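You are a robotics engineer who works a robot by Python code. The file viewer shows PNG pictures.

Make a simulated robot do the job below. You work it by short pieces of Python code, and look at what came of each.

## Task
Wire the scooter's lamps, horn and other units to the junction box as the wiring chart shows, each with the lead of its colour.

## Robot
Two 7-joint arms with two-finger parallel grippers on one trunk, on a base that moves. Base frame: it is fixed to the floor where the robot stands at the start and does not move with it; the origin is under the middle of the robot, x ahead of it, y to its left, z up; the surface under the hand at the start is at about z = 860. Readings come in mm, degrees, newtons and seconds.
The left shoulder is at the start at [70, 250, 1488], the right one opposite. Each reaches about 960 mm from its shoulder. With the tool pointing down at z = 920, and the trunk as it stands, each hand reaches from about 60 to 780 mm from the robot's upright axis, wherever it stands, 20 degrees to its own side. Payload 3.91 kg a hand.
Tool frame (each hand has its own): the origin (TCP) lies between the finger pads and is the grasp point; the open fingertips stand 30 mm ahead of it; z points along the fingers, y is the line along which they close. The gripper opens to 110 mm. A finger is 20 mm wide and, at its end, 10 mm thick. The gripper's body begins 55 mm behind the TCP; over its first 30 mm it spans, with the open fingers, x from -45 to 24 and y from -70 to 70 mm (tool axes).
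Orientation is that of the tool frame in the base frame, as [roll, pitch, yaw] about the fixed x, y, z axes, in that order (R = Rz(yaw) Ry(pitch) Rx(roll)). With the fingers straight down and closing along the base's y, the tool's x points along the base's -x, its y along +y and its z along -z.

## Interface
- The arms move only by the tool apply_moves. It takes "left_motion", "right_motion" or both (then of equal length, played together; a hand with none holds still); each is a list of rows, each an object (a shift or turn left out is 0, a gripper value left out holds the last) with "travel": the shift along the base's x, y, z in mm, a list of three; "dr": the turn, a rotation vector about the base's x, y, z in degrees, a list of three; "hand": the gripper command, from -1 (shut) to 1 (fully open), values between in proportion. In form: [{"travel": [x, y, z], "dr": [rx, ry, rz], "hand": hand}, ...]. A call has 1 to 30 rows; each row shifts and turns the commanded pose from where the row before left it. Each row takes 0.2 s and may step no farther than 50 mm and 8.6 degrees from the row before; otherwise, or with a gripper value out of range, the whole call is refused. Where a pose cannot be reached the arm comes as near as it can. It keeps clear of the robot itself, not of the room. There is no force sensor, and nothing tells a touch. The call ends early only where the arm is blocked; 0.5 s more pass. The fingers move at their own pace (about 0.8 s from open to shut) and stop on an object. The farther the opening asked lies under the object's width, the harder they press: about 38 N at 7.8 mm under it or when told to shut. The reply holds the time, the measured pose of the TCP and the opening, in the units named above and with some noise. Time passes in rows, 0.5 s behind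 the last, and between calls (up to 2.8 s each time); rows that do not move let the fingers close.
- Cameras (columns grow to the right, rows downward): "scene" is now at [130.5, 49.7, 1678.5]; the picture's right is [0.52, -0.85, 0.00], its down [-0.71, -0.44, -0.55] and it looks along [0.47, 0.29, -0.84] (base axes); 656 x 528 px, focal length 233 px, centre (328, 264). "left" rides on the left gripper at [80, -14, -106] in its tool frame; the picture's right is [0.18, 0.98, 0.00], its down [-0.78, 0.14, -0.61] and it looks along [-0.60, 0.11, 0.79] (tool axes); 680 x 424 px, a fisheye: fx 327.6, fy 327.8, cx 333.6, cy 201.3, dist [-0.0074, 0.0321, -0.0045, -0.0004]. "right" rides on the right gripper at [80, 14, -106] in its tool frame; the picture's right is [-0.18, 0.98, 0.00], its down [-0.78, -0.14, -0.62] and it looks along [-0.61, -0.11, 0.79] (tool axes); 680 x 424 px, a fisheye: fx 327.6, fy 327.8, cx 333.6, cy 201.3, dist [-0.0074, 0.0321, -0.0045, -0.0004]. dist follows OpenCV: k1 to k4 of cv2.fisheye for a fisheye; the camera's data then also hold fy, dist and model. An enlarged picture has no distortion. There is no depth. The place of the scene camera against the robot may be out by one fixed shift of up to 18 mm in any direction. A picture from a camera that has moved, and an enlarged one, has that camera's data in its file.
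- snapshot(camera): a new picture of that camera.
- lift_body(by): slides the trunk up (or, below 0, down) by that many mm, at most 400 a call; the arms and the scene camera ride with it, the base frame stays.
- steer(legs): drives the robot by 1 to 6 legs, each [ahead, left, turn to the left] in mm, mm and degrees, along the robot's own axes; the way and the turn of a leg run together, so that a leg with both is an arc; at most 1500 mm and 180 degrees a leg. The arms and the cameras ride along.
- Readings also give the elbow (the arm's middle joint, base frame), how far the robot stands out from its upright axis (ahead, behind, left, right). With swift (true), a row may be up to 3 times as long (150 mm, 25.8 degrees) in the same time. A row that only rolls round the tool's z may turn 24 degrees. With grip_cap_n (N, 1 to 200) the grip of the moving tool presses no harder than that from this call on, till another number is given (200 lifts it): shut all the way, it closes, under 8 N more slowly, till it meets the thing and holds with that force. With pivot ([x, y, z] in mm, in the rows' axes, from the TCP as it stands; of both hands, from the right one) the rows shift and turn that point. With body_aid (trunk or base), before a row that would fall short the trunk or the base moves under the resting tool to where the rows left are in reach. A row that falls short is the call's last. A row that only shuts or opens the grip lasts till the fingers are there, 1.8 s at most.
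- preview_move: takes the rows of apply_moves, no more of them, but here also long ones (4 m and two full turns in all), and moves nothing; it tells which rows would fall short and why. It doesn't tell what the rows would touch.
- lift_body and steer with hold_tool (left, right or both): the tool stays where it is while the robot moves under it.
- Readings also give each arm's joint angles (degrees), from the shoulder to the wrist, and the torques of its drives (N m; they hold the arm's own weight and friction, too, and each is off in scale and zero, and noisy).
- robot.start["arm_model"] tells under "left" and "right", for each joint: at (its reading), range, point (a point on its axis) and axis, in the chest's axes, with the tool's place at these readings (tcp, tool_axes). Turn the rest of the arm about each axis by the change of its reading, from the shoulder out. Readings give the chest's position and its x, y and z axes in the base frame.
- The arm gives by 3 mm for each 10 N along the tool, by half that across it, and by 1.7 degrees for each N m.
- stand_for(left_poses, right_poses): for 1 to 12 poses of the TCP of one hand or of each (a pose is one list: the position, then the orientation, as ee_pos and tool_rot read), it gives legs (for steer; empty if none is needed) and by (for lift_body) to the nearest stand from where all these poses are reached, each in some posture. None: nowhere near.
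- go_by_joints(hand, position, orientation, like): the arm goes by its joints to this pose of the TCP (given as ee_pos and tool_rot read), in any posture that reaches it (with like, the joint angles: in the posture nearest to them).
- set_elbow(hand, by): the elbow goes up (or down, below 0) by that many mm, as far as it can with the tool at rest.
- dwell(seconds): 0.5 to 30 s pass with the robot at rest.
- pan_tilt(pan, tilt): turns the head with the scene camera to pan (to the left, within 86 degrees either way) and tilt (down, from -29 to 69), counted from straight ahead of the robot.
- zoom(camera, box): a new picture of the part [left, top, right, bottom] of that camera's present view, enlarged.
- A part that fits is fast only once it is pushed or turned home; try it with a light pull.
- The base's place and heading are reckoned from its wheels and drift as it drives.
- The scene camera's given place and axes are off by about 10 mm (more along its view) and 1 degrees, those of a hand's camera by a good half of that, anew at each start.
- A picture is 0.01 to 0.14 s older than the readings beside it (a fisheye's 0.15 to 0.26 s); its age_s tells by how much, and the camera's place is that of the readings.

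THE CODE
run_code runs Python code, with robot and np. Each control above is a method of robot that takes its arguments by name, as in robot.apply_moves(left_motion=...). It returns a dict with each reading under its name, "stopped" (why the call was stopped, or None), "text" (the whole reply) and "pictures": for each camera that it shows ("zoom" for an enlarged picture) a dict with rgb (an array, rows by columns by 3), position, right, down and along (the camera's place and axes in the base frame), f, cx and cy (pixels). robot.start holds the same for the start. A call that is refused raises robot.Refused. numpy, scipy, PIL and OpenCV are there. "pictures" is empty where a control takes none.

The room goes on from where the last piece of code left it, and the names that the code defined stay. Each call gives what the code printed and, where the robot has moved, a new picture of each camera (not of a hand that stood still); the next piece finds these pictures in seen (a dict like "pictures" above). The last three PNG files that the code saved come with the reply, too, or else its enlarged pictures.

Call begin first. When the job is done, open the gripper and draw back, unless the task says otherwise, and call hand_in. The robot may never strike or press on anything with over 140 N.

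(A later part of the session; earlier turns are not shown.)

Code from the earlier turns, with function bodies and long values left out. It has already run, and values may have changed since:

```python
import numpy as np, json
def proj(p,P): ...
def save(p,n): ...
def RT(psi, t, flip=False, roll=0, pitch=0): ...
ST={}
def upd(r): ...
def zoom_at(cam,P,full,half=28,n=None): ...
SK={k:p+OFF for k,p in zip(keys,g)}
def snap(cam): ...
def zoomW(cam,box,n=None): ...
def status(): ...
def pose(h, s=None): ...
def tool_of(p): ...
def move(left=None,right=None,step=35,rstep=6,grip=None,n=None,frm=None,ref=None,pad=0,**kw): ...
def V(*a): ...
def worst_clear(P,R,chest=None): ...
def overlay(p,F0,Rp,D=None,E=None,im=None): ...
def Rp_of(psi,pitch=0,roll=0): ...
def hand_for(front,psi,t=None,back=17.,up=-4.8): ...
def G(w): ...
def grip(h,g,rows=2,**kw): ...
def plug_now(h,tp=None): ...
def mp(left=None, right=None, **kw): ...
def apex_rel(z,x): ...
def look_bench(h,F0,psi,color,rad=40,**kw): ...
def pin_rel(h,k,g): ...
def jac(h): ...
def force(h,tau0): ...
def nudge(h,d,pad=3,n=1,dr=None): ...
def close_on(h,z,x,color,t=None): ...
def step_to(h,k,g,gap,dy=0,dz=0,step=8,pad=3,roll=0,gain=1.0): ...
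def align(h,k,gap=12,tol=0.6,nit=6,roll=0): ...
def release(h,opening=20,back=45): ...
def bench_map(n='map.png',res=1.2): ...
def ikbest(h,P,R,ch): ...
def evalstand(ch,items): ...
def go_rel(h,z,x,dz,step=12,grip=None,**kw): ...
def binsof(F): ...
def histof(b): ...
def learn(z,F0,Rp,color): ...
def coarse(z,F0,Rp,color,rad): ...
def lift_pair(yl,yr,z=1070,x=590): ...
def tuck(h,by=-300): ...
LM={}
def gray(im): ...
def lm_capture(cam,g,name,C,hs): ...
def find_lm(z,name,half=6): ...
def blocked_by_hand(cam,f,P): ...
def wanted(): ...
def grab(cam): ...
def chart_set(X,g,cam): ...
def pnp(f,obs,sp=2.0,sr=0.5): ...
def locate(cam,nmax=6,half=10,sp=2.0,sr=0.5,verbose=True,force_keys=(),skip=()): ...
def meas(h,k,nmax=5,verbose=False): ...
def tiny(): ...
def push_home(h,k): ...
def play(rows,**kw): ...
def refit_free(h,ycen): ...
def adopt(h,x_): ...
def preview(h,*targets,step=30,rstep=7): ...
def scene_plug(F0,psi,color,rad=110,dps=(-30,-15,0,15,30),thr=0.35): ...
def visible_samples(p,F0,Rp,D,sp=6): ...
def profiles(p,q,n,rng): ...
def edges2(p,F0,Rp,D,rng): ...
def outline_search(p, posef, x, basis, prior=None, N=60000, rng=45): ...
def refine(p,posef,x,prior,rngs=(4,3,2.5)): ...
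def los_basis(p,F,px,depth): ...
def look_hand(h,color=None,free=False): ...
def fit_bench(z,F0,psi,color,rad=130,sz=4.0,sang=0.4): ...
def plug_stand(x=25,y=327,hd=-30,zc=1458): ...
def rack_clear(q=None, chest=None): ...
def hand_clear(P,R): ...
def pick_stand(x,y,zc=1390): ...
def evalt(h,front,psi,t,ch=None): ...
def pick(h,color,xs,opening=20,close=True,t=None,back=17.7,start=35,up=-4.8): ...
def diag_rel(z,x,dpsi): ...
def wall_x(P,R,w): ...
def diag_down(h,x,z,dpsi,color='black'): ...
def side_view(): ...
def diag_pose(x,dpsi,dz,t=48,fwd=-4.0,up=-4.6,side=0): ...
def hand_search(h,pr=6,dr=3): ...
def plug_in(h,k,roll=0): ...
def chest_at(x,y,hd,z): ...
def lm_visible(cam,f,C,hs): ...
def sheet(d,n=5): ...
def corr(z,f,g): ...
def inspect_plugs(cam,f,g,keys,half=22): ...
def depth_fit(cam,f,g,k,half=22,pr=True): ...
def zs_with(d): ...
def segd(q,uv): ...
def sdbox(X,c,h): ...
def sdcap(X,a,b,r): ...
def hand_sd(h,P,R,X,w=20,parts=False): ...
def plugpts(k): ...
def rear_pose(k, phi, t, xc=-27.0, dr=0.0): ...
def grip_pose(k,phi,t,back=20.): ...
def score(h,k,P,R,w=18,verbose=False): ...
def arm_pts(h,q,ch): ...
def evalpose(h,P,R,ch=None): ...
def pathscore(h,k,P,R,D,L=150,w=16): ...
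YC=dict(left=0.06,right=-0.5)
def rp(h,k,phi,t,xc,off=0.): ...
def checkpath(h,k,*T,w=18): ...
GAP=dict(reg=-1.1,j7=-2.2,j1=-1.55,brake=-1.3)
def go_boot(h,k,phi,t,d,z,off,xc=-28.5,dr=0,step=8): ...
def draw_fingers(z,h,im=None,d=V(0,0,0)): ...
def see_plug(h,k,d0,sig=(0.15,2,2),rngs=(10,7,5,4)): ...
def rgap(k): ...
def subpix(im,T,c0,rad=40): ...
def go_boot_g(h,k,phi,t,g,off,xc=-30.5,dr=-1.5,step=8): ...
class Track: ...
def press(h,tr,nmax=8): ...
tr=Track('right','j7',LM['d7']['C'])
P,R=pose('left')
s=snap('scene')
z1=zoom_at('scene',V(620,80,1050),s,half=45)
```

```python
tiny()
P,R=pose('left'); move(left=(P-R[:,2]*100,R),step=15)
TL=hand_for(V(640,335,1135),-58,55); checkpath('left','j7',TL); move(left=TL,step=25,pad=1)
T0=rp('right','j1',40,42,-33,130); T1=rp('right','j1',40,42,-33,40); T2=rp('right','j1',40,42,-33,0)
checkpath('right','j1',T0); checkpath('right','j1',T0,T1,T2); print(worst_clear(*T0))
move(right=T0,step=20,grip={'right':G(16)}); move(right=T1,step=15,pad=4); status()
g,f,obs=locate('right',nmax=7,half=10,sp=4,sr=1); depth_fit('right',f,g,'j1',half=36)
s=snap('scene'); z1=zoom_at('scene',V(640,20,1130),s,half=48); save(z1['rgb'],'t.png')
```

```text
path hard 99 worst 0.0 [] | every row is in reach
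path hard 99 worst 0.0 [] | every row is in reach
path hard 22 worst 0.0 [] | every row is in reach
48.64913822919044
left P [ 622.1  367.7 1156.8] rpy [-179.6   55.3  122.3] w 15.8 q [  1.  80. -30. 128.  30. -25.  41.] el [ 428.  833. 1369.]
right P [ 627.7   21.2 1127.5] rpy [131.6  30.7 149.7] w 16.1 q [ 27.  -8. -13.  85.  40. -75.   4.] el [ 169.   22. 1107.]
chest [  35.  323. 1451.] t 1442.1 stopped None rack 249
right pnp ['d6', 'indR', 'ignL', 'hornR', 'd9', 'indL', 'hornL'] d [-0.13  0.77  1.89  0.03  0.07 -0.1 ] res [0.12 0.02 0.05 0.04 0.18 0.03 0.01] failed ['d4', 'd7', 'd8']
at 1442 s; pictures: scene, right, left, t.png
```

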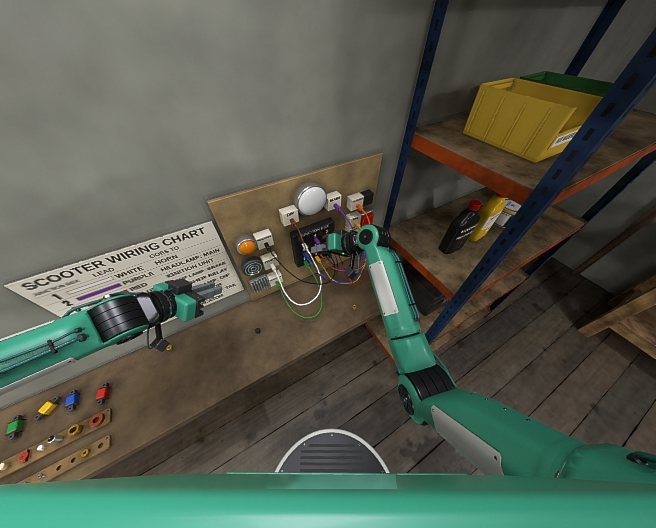

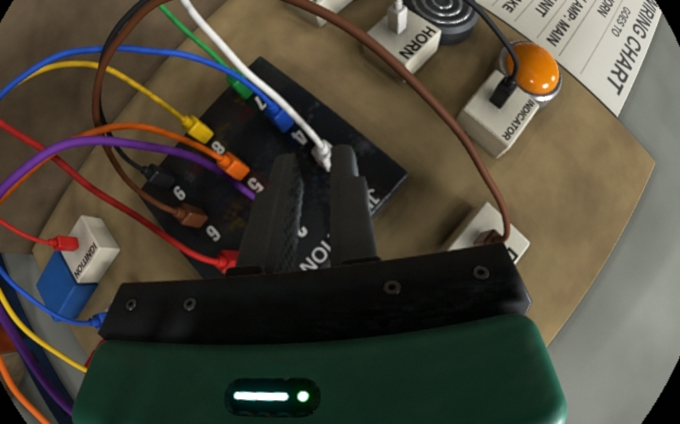

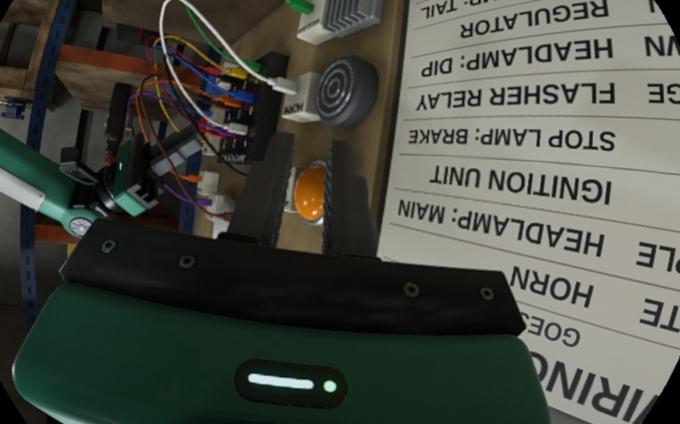

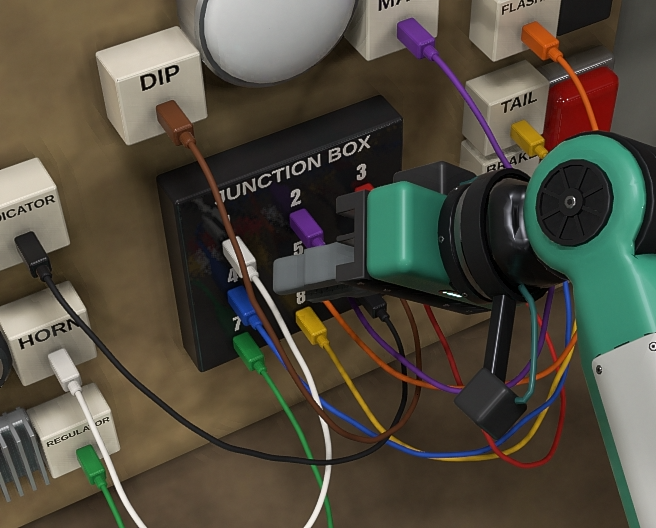

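```python
go_boot_g('right','j1',40,42,g,12,xc=-33,dr=-1.0)
g,f,obs=locate('right',nmax=7,half=10,sp=4,sr=1)
go_boot_g('right','j1',40,42,g,0,xc=-33,dr=-1.0,step=5)
g,f,obs=locate('right',nmax=7,half=10,sp=4,sr=1)
tP,tR=tool_of(g); print('boot in tool',tR.T@(SK['j1']+V(GAP['j1']-33,0,0)-tP)-V(0,YC['right'],0))
z=corr(zoom_at('right',SK['j1']+V(-20,0,0),g,half=40),f,g); im=overlay(z,SK['j1']+V(GAP['j1'],0,0),Rp_of(0))
gl,fl,obs=locate('left',nmax=6,half=10,sp=4,sr=1); zl_=corr(zoom_at('left',SK['j1']+V(-24,0,0),gl,half=24),fl,gl)
save(np.hstack([im,overlay(zl_,SK['j1']+V(GAP['j1'],0,0),Rp_of(0))[::-1,::-1]]),'t.png')
```

```text
right pnp ['d6', 'indR', 'ignL', 'hornR', 'd8', 'd9', 'indL'] d [-0.92  0.48  1.2  -0.05  0.09 -0.17] res [0.16 0.04 0.04 0.1  0.1  0.12 0.04] failed ['d7']
right pnp ['d8', 'indR', 'hornR', 'ignL', 'd9', 'indL', 'hornL'] d [ 0.25  1.32  0.89  0.03  0.16 -0.13] res [0.04 0.04 0.05 0.04 0.06 0.06 0.07] failed ['d7']
boot in tool [-10.18  -0.52  28.89]
left pnp ['hornL', 'c4', 'd1', 'regL', 'c6'] d [ 1.35 -1.47 -0.17  0.04 -0.06 -0.32] res [0.03 0.12 0.05 0.07 0.16] failed []
at 1445 s; pictures: scene, right, t.png
```

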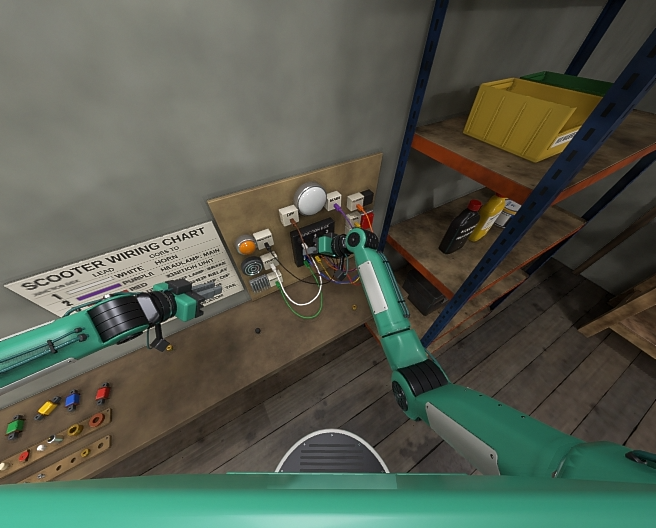

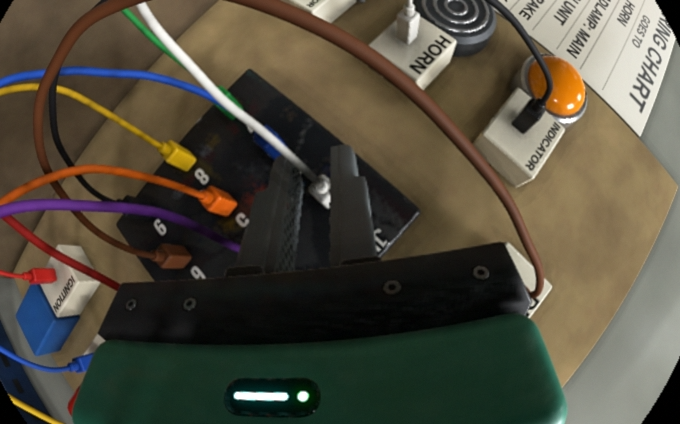

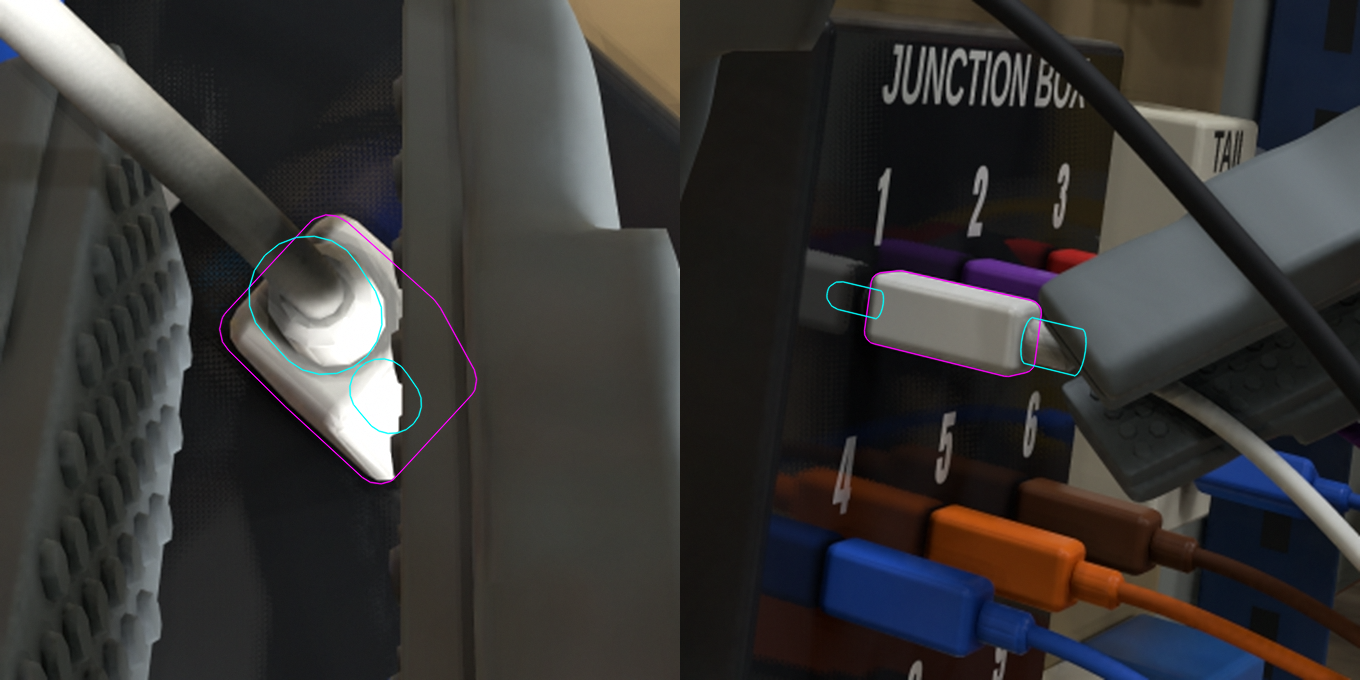

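```python
upd(robot.apply_moves(right_motion=[{'hand':-1},{},{},{}],grip_cap_n=12)); w=ST['right_gripper_width']; print(w)
assert 3<w<8.5
tr=Track('left','j1',LM['d1']['C'],pp=V(-5,6,-5),rr=(24,34)); tau0=press('right',tr)
```

```text
5.8
w 5.2 (-0.05, 0.99)
cmd 2 force [ 5.  -0.3 -1.3] plug moved -0.10 (0.99) w 5.2
cmd 4 force [ 9.5 -0.7 -1.3] plug moved 0.31 (0.99) w 5.2
cmd 6 force [12.8 -0.1 -1. ] plug moved 1.13 (0.99) w 5.2
cmd 8 force [17.3 -1.1 -0.7] plug moved 1.17 (0.99) w 5.2
cmd 10 force [21.2 -0.9 -1.5] plug moved 1.24 (0.99) w 5.2
unloaded [ 6.5  0.5 -1.1] (1.21, 0.99)
at 1454 s; pictures: scene, right, t.png
```

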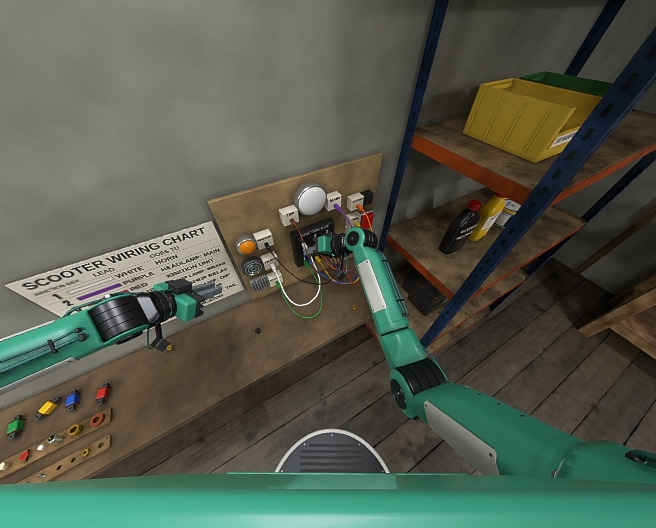

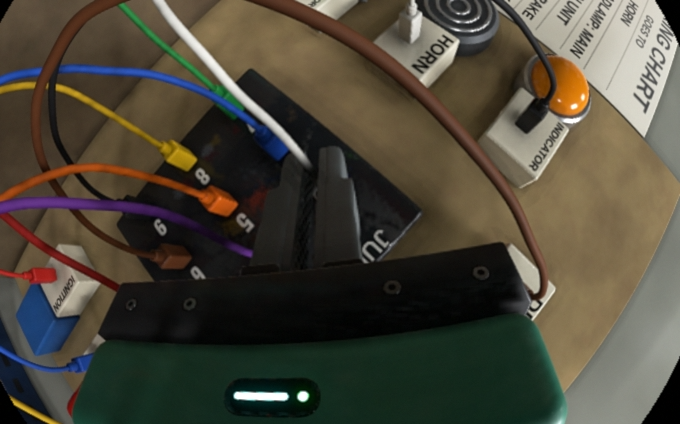

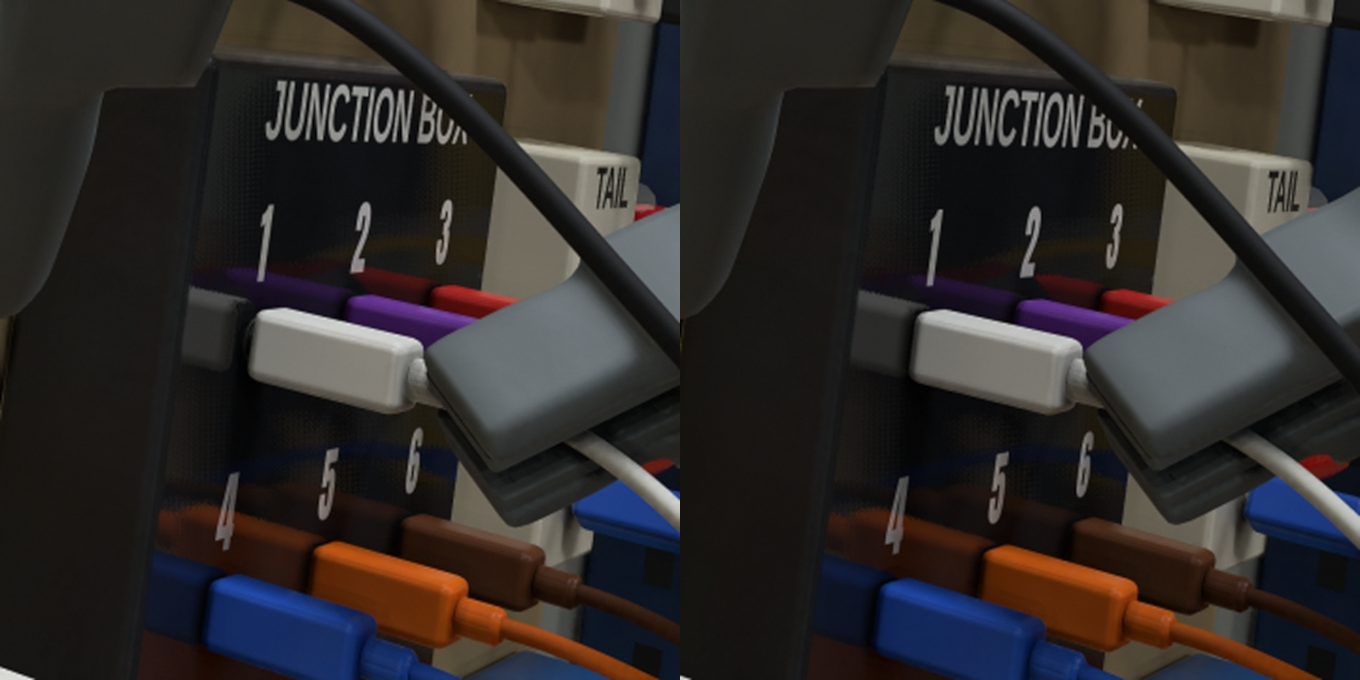

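```python
GAP['j1']=-0.15
grip('right',G(16),rows=2); P,R=pose('right'); move(right=(P-R[:,2]*50,R),step=9,pad=2); print(tr())
move(right=(P-R[:,2]*140,R),step=18,pad=2); tiny(); status()
out=[]
for phi in (10,20,30,40,50,60):
    for t in (55,62,70,78):
        P,R=rear_pose('brake',phi,t,-33,dr=(t-50)*0.12)
        hd,co,tx=score('right','brake',P,R,14); ps=pathscore('right','brake',P,R,-R[:,2],L=160,w=14); pw=pathscore('right','brake',P,R,V(-1,-0.15,0.1),L=150,w=14)
        print(phi,t,'hard %.0f cost %.1f'%(hd,co),tx,'| axis %.0f %.1f'%ps[:2],'| flat %.0f %.1f'%pw[:2],'rack %.0f'%worst_clear(P,R))
```

```text
(1.28, 0.98)
left P [ 623.   365.7 1155.5] rpy [-179.6   55.3  122.3] w 15.8 q [  1.  79. -30. 128.  30. -24.  41.] el [ 427.  834. 1370.]
right P [ 563.   -28.4 1183.7] rpy [131.9  31.2 150.5] w 15.5 q [ 26.  -3.  -8.  98.  44. -86.   7.] el [ 142.   -4. 1100.]
chest [  33.  323. 1452.] t 1459.1 stopped None rack 207
10 55 hard 36 cost 4.2 ['orange:body 21@119(max 21)'] | axis 36 4.2 | flat 36 7.3 rack 50
10 62 hard 36 cost 3.5 ['orange:body 21@132(max 21)'] | axis 36 3.5 | flat 36 6.6 rack 52
10 70 hard 36 cost 2.7 ['orange:body 19@145(max 19)'] | axis 36 2.9 | flat 36 6.7 rack 55
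10 78 hard 36 cost 3.5 ['blue:fing 1@45(max 1)', 'yellow:fing 1@90(max 1)', 'orange:body 17@158(max 17)'] | axis 36 3.7 | flat 36 7.2 rack 61
20 55 hard 36 cost 8.2 ['yellow:fing 4@48(max 4)', 'orange:body 21@116(max 21)'] | axis 27 8.2 | flat 36 8.2 rack 48
20 62 hard 36 cost 6.5 ['yellow:fing 3@51(max 3)', 'orange:body 21@126(max 21)'] | axis 36 6.5 | flat 36 6.5 rack 51
20 70 hard 36 cost 4.5 ['yellow:fing 2@58(max 2)', 'orange:body 20@138(max 20)'] | axis 36 4.5 | flat 36 4.7 rack 55
20 78 hard 36 cost 3.3 ['yellow:fing 1@61(max 1)', 'orange:body 18@151(max 18)'] | axis 36 3.3 | flat 36 4.9 rack 61
30 55 hard 34 cost 10.2 ['yellow:fing 8@48(max 8)', 'orange:body 11@106(max 13)'] | axis 3 10.2 | flat 27 10.2 rack 44
30 62 hard 36 cost 7.7 ['yellow:fing 6@51(max 6)', 'orange:body 12@113(max 14)'] | axis 22 7.7 | flat 36 7.7 rack 48
30 70 hard 36 cost 6.1 ['yellow:fing 5@58(max 5)', 'orange:body 13@126(max 15)'] | axis 36 6.1 | flat 36 6.1 rack 54
30 78 hard 36 cost 4.1 ['yellow:fing 4@64(max 4)', 'orange:body 15@142(max 15)'] | axis 36 4.1 | flat 36 4.5 rack 62
40 55 hard 32 cost 9.7 ['yellow:fing 10@51(max 10)', 'orange:body 6@122(max 6)'] | axis -27 9.7 | flat 10 9.7 rack 38
40 62 hard 34 cost 8.6 ['yellow:fing 10@55(max 10)', 'orange:body 9@132(max 9)'] | axis -2 8.6 | flat 24 8.6 rack 46
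40 70 hard 34 cost 7.2 ['yellow:fing 8@58(max 8)', 'orange:body 11@142(max 11)'] | axis 29 7.2 | flat 34 7.2 rack 53
40 78 hard 34 cost 4.8 ['yellow:fing 6@64(max 6)', 'orange:body 12@151(max 13)'] | axis 34 4.8 | flat 34 5.0 rack 63
50 55 hard 18 cost 6.7 ['yellow:fing 9@55(max 9)'] | axis -52 6.7 | flat -4 7.3 rack 24
50 62 hard 33 cost 7.9 ['yellow:fing 11@58(max 11)', 'orange:body 4@129(max 4)'] | axis -23 7.9 | flat 13 7.9 rack 41
50 70 hard 32 cost 8.3 ['yellow:fing 11@58(max 11)', 'orange:body 7@138(max 7)'] | axis 14 8.3 | flat 32 8.3 rack 53
50 78 hard 32 cost 5.8 ['yellow:fing 7@61(max 7)', 'orange:body 11@148(max 11)'] | axis 32 5.8 | flat 32 5.8 rack 63
60 55 hard 6 cost 5.0 ['yellow:fing 7@55(max 7)'] | axis -68 5.0 | flat -16 6.0 rack 12
60 62 hard 26 cost 5.9 ['yellow:fing 9@58(max 9)'] | axis -39 5.9 | flat 3 6.4 rack 32
60 70 hard 31 cost 7.2 ['yellow:fing 11@61(max 11)', 'orange:body 3@132(max 3)'] | axis 2 7.2 | flat 27 7.2 rack 54
60 78 hard 31 cost 7.1 ['yellow:fing 10@61(max 10)', 'orange:body 8@142(max 8)'] | axis 31 7.1 | flat 31 7.1 rack 64
at 1459 s; pictures: scene, right, t.png
```

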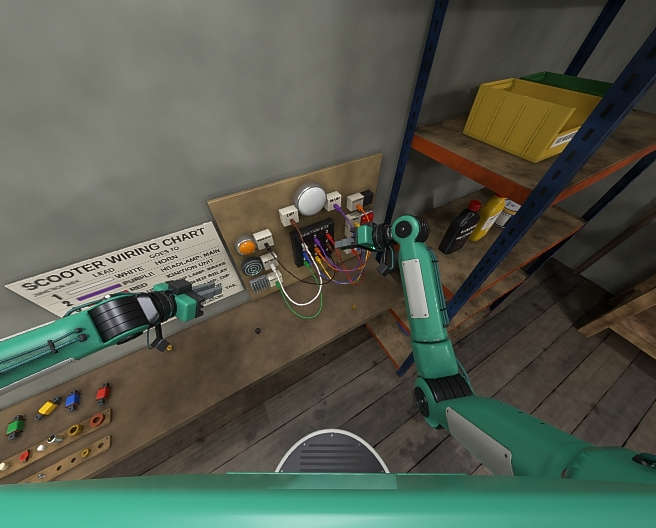

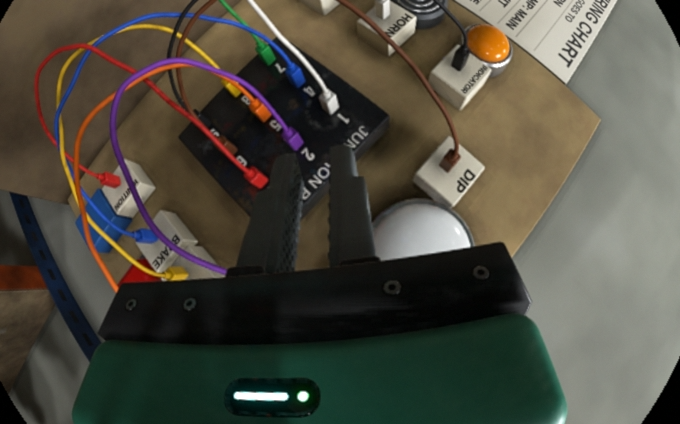

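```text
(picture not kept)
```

```python
PH,TT=45,72; Q=Rp_of(0,0,PH)
def bp(back,lat=0,up=0,xc=-33):
    P,R=rp('right','brake',PH,TT,xc+GAP['brake'],0); return P+Q@V(-back,lat,up+2.0),R
P,R=pose('right')
Ta=(V(510,-110,1190),Rp_of(0,0,42)@RT(0,55)); T0=bp(150,-10,30); T1=bp(75,-12,20)
checkpath('right','brake',Ta,T0,T1,bp(25,-10,16),bp(20,0,12),bp(0),w=14)
print([round(float(hand_clear(*T))) for T in (Ta,T0,T1,bp(0))],[round(float(worst_clear(*T))) for T in (Ta,T0,T1,bp(0))])
checkpath('right','brake',Ta,T0,T1,w=14)
move(right=Ta,step=20,grip={'right':G(14)}); move(right=T0,step=20); move(right=T1,step=15,pad=4); status()
g,f,obs=locate('right',nmax=7,half=10,sp=4,sr=1)
s=snap('scene'); z1=zoom_at('scene',V(620,-160,1070),s,half=42); save(z1['rgb'],'t.png')
```

```text
path hard 33 worst 7.6 ['yellow:fing 9@58(max 9)', 'orange:body 10@142(max 10)'] | every row is in reach
[106, 47, 53, 75] [51, 27, 28, 55]
path hard 37 worst 0.0 [] | every row is in reach
left P [ 623.   365.8 1155.4] rpy [-179.6   55.3  122.2] w 15.8 q [  1.  80. -30. 128.  30. -24.  41.] el [ 427.  834. 1370.]
right P [ 574.9 -194.5 1051.5] rpy [107.   42.4 114.7] w 13.7 q [ 21.  -2.  10.  74.  66. -55. -29.] el [ 107.    1. 1087.]
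chest [  33.  323. 1451.] t 1464.5 stopped None rack 124
right pnp ['ignL', 'tailL', 'jbR', 'mainR', 'dipR', 'ignR', 'tailR'] d [-0.61 -1.31  1.83 -0.02 -0.05 -0.2 ] res [0.05 0.09 0.22 0.09 0.04 0.07 0.12] failed ['brakeL', 'flashR', 'flashL']
at 1465 s; pictures: scene, right, t.png
```

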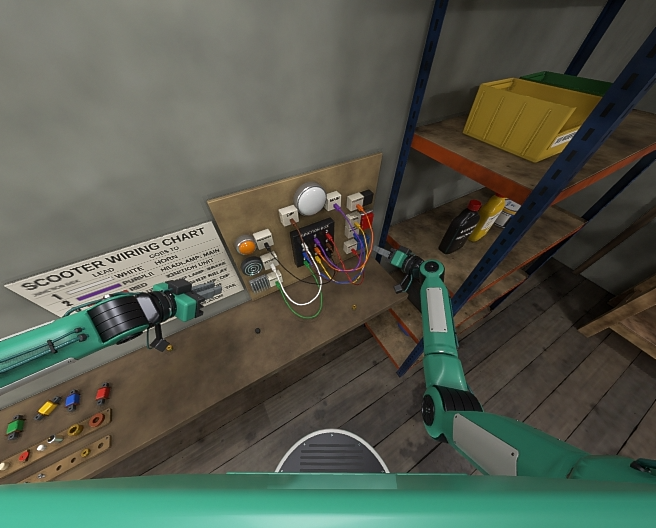

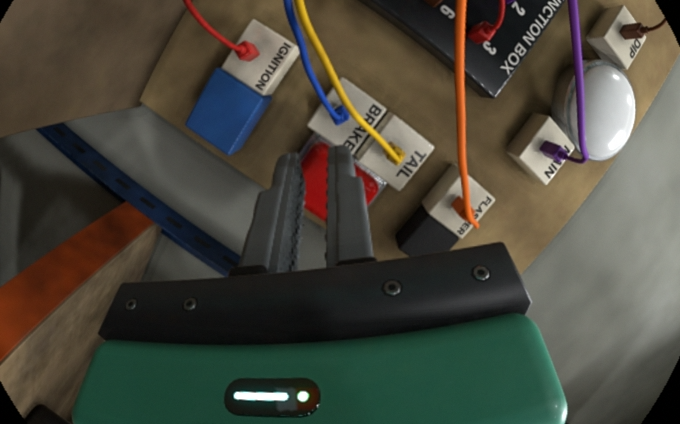

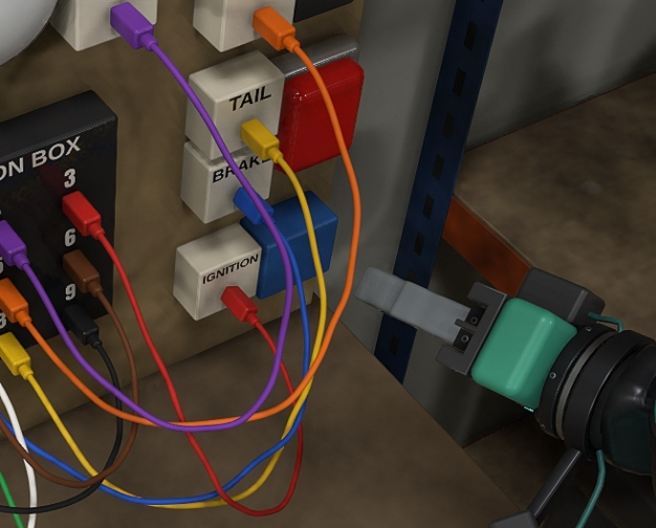

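```python
move(right=bp(25,-10,16),frm={'right':tool_of(g)},step=10)
move(right=bp(18,0,13),step=6,pad=3)
g,f,obs=locate('right',nmax=7,half=10,sp=4,sr=1); status()
z=corr(zoom_at('right',SK['brake']+V(-25,0,0),g,half=55),f,g); im=overlay(z,SK['brake']+V(GAP['brake'],0,0),Rp_of(0,0,25))
s=snap('scene'); z1=zoom_at('scene',V(660,-170,1060),s,half=24); save(np.hstack([im[76:604],z1['rgb']]),'t.png')
```

```text
right pnp ['ignR', 'tailL', 'jbR', 'mainR'] d [-0.64 -0.76  2.77 -0.09 -0.19 -0.31] res [0.05 0.1  0.2  0.05] failed ['ignI', 'ignL', 'tailR', 'd3', 'mainL']
left P [ 623.   366.8 1155.6] rpy [-179.6   55.3  122.2] w 15.8 q [  1.  80. -30. 128.  30. -24.  41.] el [ 427.  834. 1370.]
right P [ 629.8 -181.3 1054.4] rpy [107.   42.4 114.6] w 13.7 q [ 27.  -4.   9.  65.  65. -51. -31.] el [ 149.   -4. 1107.]
chest [  34.  323. 1452.] t 1467.3 stopped None rack 133
at 1467 s; pictures: scene, right, t.png
```

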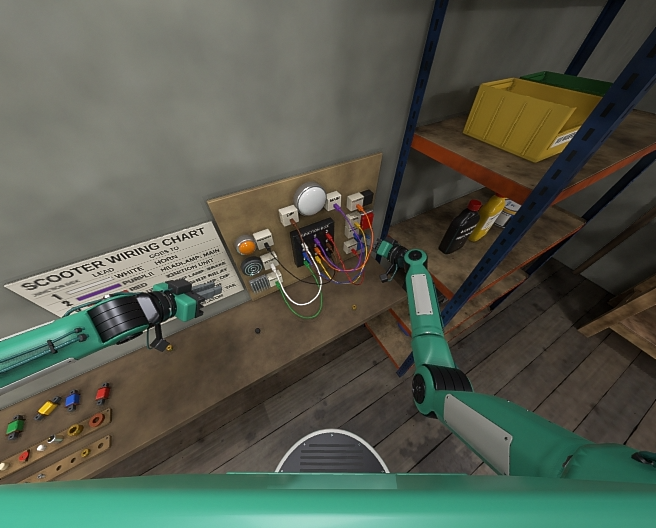

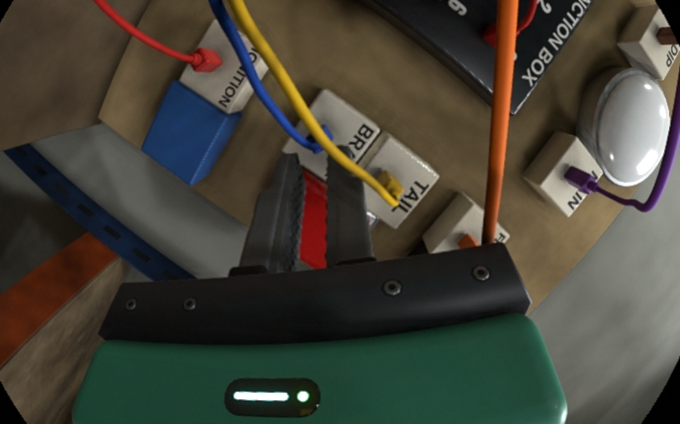

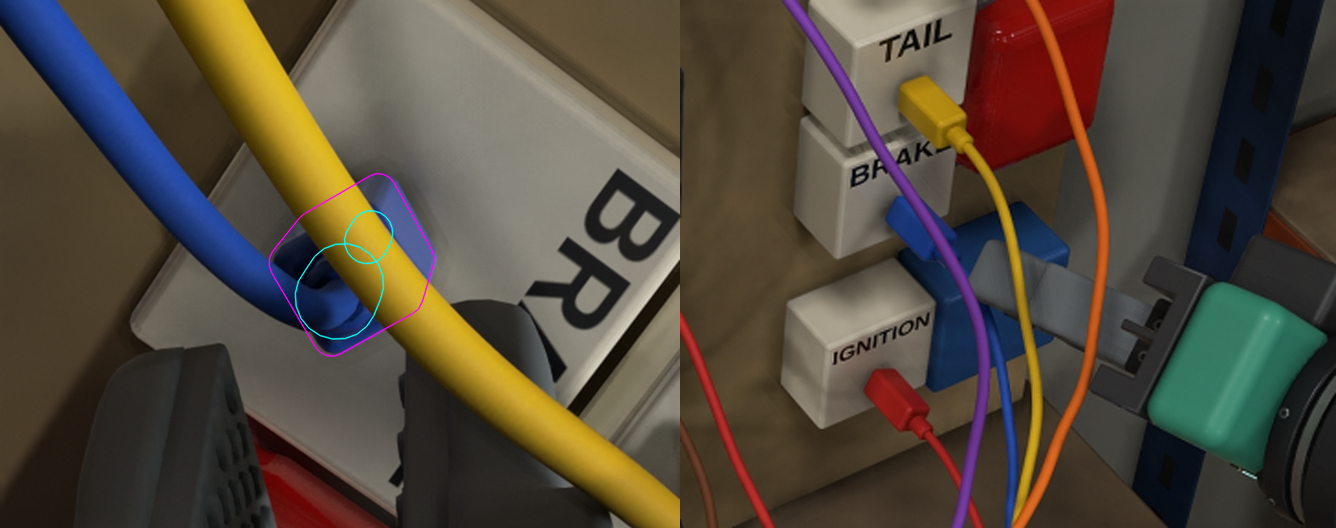

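```python
move(right=bp(8,0,2),frm={'right':tool_of(g)},step=5)
move(right=bp(0,0,0),step=4,pad=3)
g,f,obs=locate('right',nmax=7,half=10,sp=4,sr=1)
tP,tR=tool_of(g); print('boot in tool',tR.T@(SK['brake']+V(GAP['brake']-33,0,0)-tP)-V(0,YC['right'],0))
z=corr(zoom_at('right',SK['brake']+V(-25,0,0),g,half=45),f,g); im=overlay(z,SK['brake']+V(GAP['brake'],0,0),Rp_of(0,0,25))
s=snap('scene'); z1=zoom_at('scene',V(680,-170,1050),s,half=20); save(np.hstack([im[76:604],z1['rgb']]),'t.png')
```

```text
right pnp ['tailL', 'jbR', 'd3'] d [-1.78  5.99 -0.11  0.78 -0.59 -1.88] res [0.01 0.11 0.12] failed ['ignI', 'ignL', 'ignR', 'd6', 'mainR', 'mainL', 'tailR']
boot in tool [-9.13 -2.17 32.75]
at 1470 s; pictures: scene, right, t.png
```

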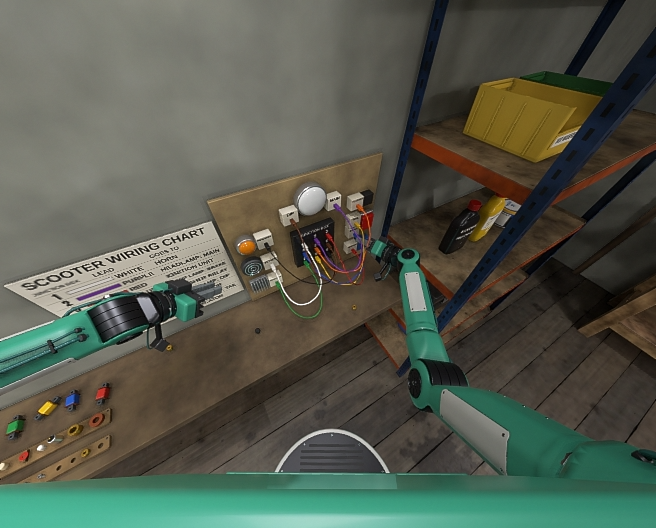

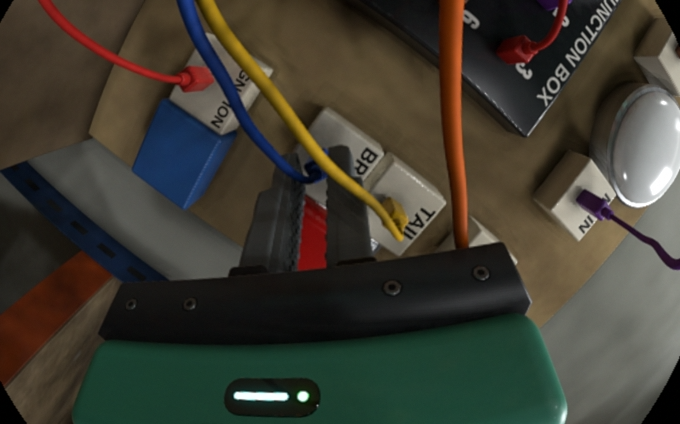

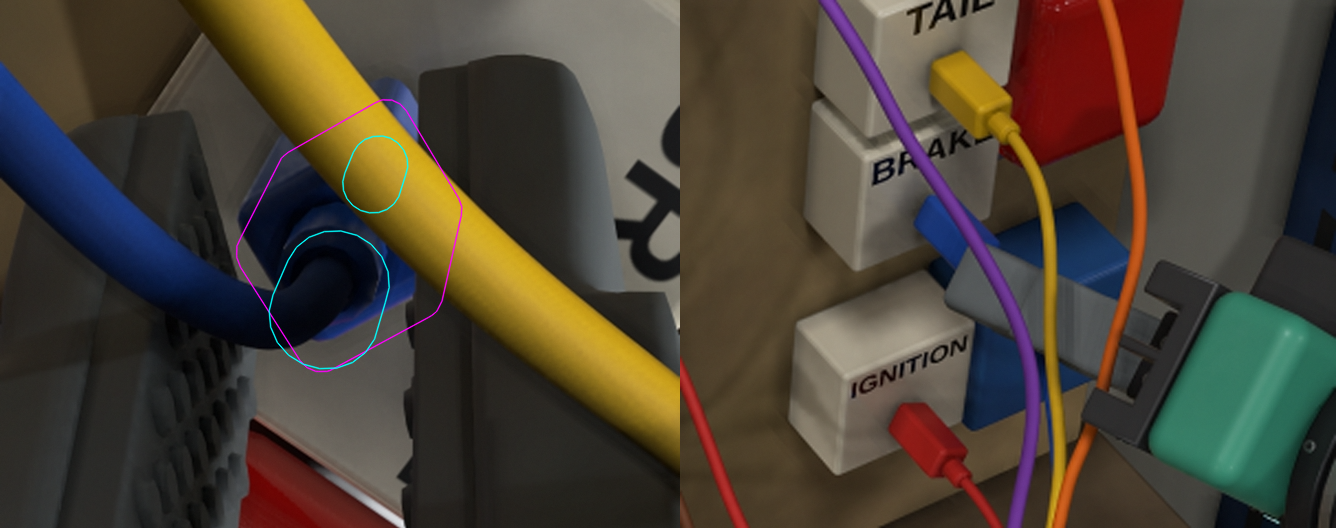

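```python
upd(robot.apply_moves(right_motion=[{'hand':-1},{},{},{}],grip_cap_n=12)); w=ST['right_gripper_width']; print(w)
f=snap('right'); z=zoom_at('right',SK['brake']+V(-25,0,0),f,half=45)
s=snap('scene'); z1=zoom_at('scene',V(690,-170,1050),s,half=20); save(np.hstack([z['rgb'][76:604],z1['rgb']]),'t.png')
```

```text
5.9
at 1471 s; pictures: scene, right, t.png
```

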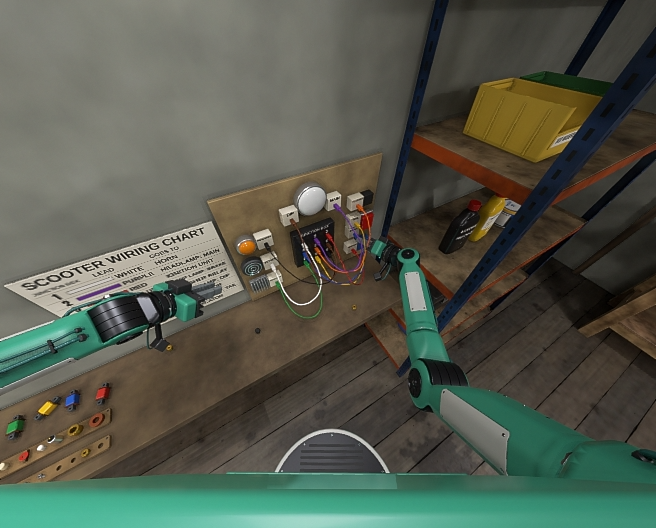

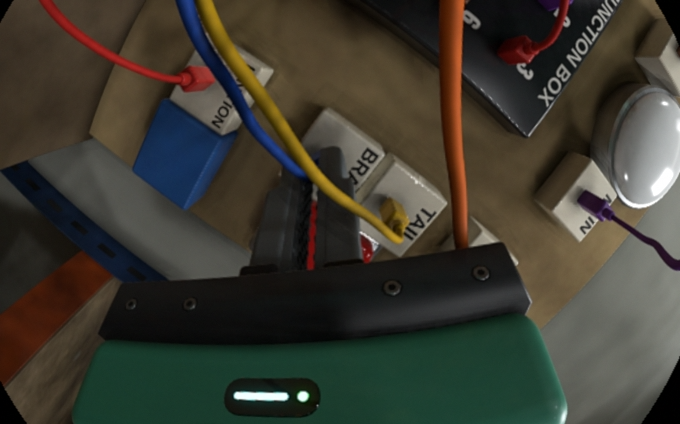

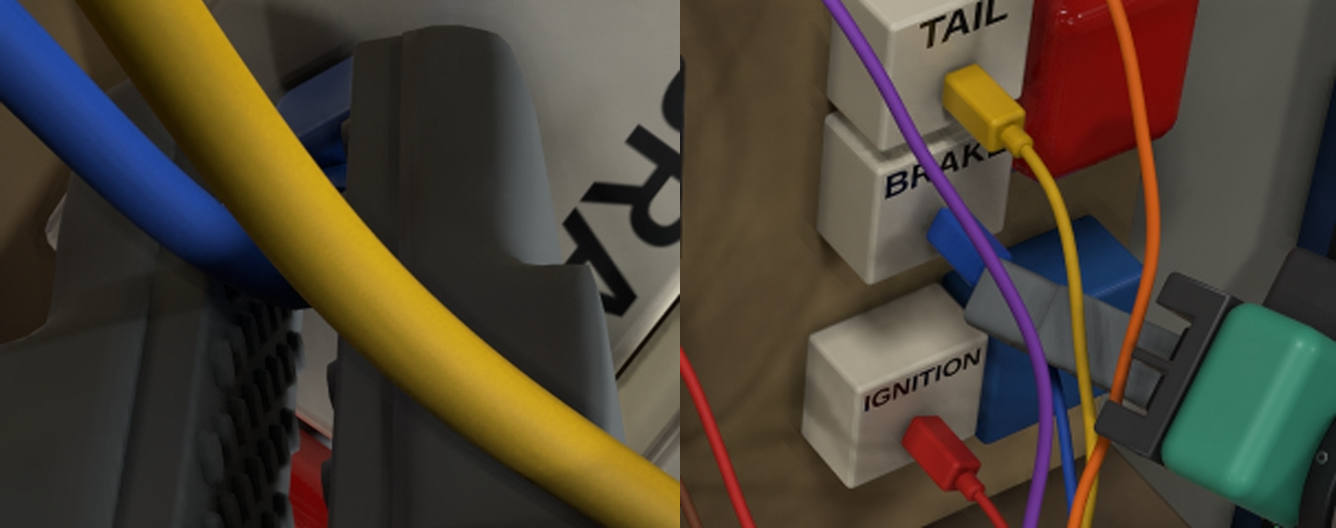

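```python
class STrack(Track):
    def __init__(s,C,pts,half=20):
        f=snap('scene'); u,v=proj(f,C)[0]; s.cam='scene'; s.z=z=zoom_at('scene',C,f,half=half); s.C=C; s.half=half; s.f=f
        s.T=[((u-r,v-r),z['rgb'][v-r:v+r,u-r:u+r].copy()) for u,v,r in pts]
        o=proj(z,[C,C+V(1,0,0)]); s.ax=o[1]-o[0]
    def __call__(s):
        z=zoom_at('scene',s.C,s.f,half=s.half); s.last=z; (a,sa),(b,sb)=[subpix(z['rgb'],T,c,rad=30) for c,T in s.T]
        return round(float((a-b)@s.ax/(s.ax@s.ax)),2),round(float(min(sa,sb)),2)
tr=STrack(V(690,-170,1050),[(254,232,16),(215,385,34)]); print(tr.ax)
tau0=press('right',tr)
```

```text
[-1.96 -2.05]
w 5.6 (-0.03, 1.0)
cmd 2 force [ 5.3 -0.8 -0.9] plug moved -0.01 (0.99) w 5.6
cmd 4 force [ 6.2 -0.6 -0.2] plug moved 0.16 (0.99) w 5.6
cmd 6 force [ 7.8 -0.6 -1.3] plug moved 0.95 (0.98) w 5.6
cmd 8 force [13.3 -1.8 -1.4] plug moved 0.98 (0.98) w 5.6
cmd 10 force [18.9 -2.4 -1.7] plug moved 0.99 (0.98) w 5.6
unloaded [3.6 1.5 0.7] (0.97, 0.98)
at 1479 s; pictures: scene, t.png
```

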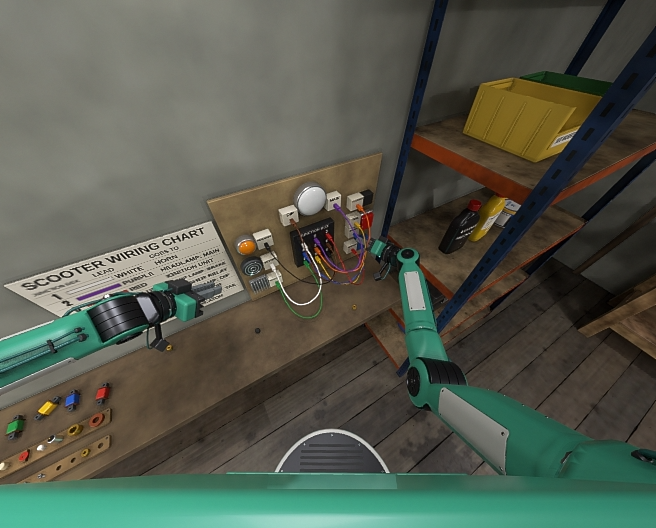

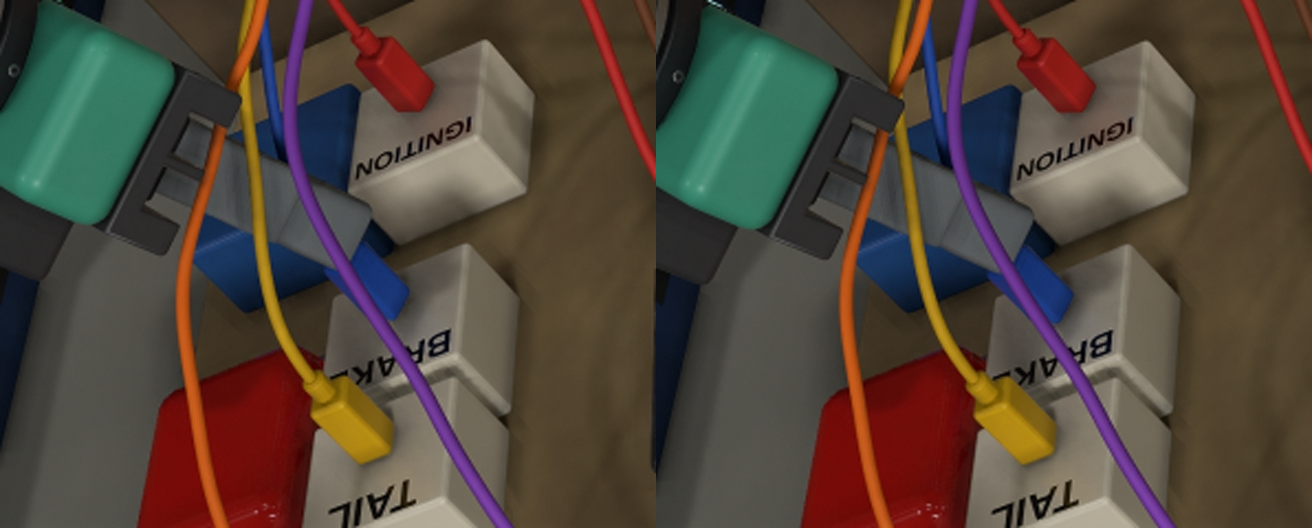

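```python
GAP['brake']=-0.15
grip('right',G(14),rows=2); P,R=pose('right')
move(right=(P+Q@V(-18,0,13),R),step=5); move(right=(P+Q@V(-30,-10,16),R),step=6); move(right=(P+Q@V(-80,-12,20),R),step=10,pad=2); print(tr())
move(right=(P+Q@V(-150,-10,30),R),step=18)
Tv=(V(540,-110,1270),RT(10,32)); Ta=(V(505,-150,1180),Rp_of(0,0,25)@RT(0,52)); checkpath('right','brake',Ta,Tv,w=14)
move(right=Ta,step=20); move(right=Tv,step=20,grip={'right':G(12)},pad=4); status()
g,f,obs=locate('right',nmax=8,half=10,sp=4,sr=1)
R4={k:depth_fit('right',f,g,k) for k in SK}
d=inspect_plugs('right',f,g,list(SK)); save(sheet(d),'t.png')
```

```text
(0.7, 0.93)
path hard 38 worst 0.0 [] | every row is in reach
left P [ 622.4  366.7 1155.2] rpy [-179.5   55.4  122.3] w 15.8 q [  1.  80. -30. 128.  30. -24.  41.] el [ 428.  835. 1371.]
right P [ 540.3 -110.  1269.4] rpy [ 179.8   32.4 -170.4] w 11.8 q [  42.   10.  -20.  102.   36. -104.   -6.] el [ 168. -127. 1170.]
chest [  34.  323. 1452.] t 1488.6 stopped None rack 163
right pnp ['jbR', 'dipR', 'tailL', 'd7', 'ignL', 'indL', 'd1', 'regL'] d [-1.03 -0.44 -0.08  0.01  0.11 -0.1 ] res [0.19 0.08 0.07 0.07 0.01 0.06 0.2  0.06] failed ['tailR', 'd9']
j9    dx -0.35 side [0.08 0.01] ypr [-0.4  0.3 -0. ] n 70 in 0.74
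j8    dx -0.69 side [0.11 0.04] ypr [-0.3  0.3  0.8] n 75 in 0.91
j7    dx -0.12 side [0.09 0.04] ypr [0.1 0.2 0.3] n 76 in 0.75
j6    dx -0.37 side [0.15 0.03] ypr [-1.1  0.4  0.5] n 74 in 0.88
j5    dx -0.26 side [0.12 0.05] ypr [-0.3  0.3 -0.1] n 74 in 0.93
j4    dx -0.31 side [0.11 0.06] ypr [-0.1  0.3 -0. ] n 75 in 0.83
j3    dx -0.07 side [0.14 0.03] ypr [-0.5  0.4  0.3] n 72 in 0.89
j2    dx -0.16 side [0.11 0.05] ypr [-0.2  0.3  0.2] n 74 in 0.92
j1    dx -0.08 side [0.03 0.02] ypr [ 0.1  0.2 -0.1] n 76 in 0.97
reg   dx -0.13 side [0.08 0.04] ypr [0. 0. 0.] n 81 in 0.47
ign   dx -0.16 side [ 0.07 -0.01] ypr [-1.  -0.   6.2] n 52 in 0.71
horn  dx -0.34 side [0.01 0.01] ypr [-0.   0.1 -0.4] n 59 in 0.86
ind   dx 0.08 side [-0.05 -0.08] ypr [-0. -0. -1.] n 89 in 0.56
brake dx -0.02 side [ 0.09 -0.02] ypr [-0.2  0.1 -0.1] n 54 in 0.63
tail  dx 0.00 side [ 0.17 -0.05] ypr [-1.4 -0.  -2.6] n 76 in 0.45
dip   dx -0.17 side [ 0.02 -0.01] ypr [ 0.1  0.1 -0.1] n 81 in 0.56
flash dx -0.22 side [ 0.14 -0.07] ypr [-0.6  0.2 -1. ] n 71 in 0.73
main not in view
at 1489 s; pictures: scene, right, t.png
```

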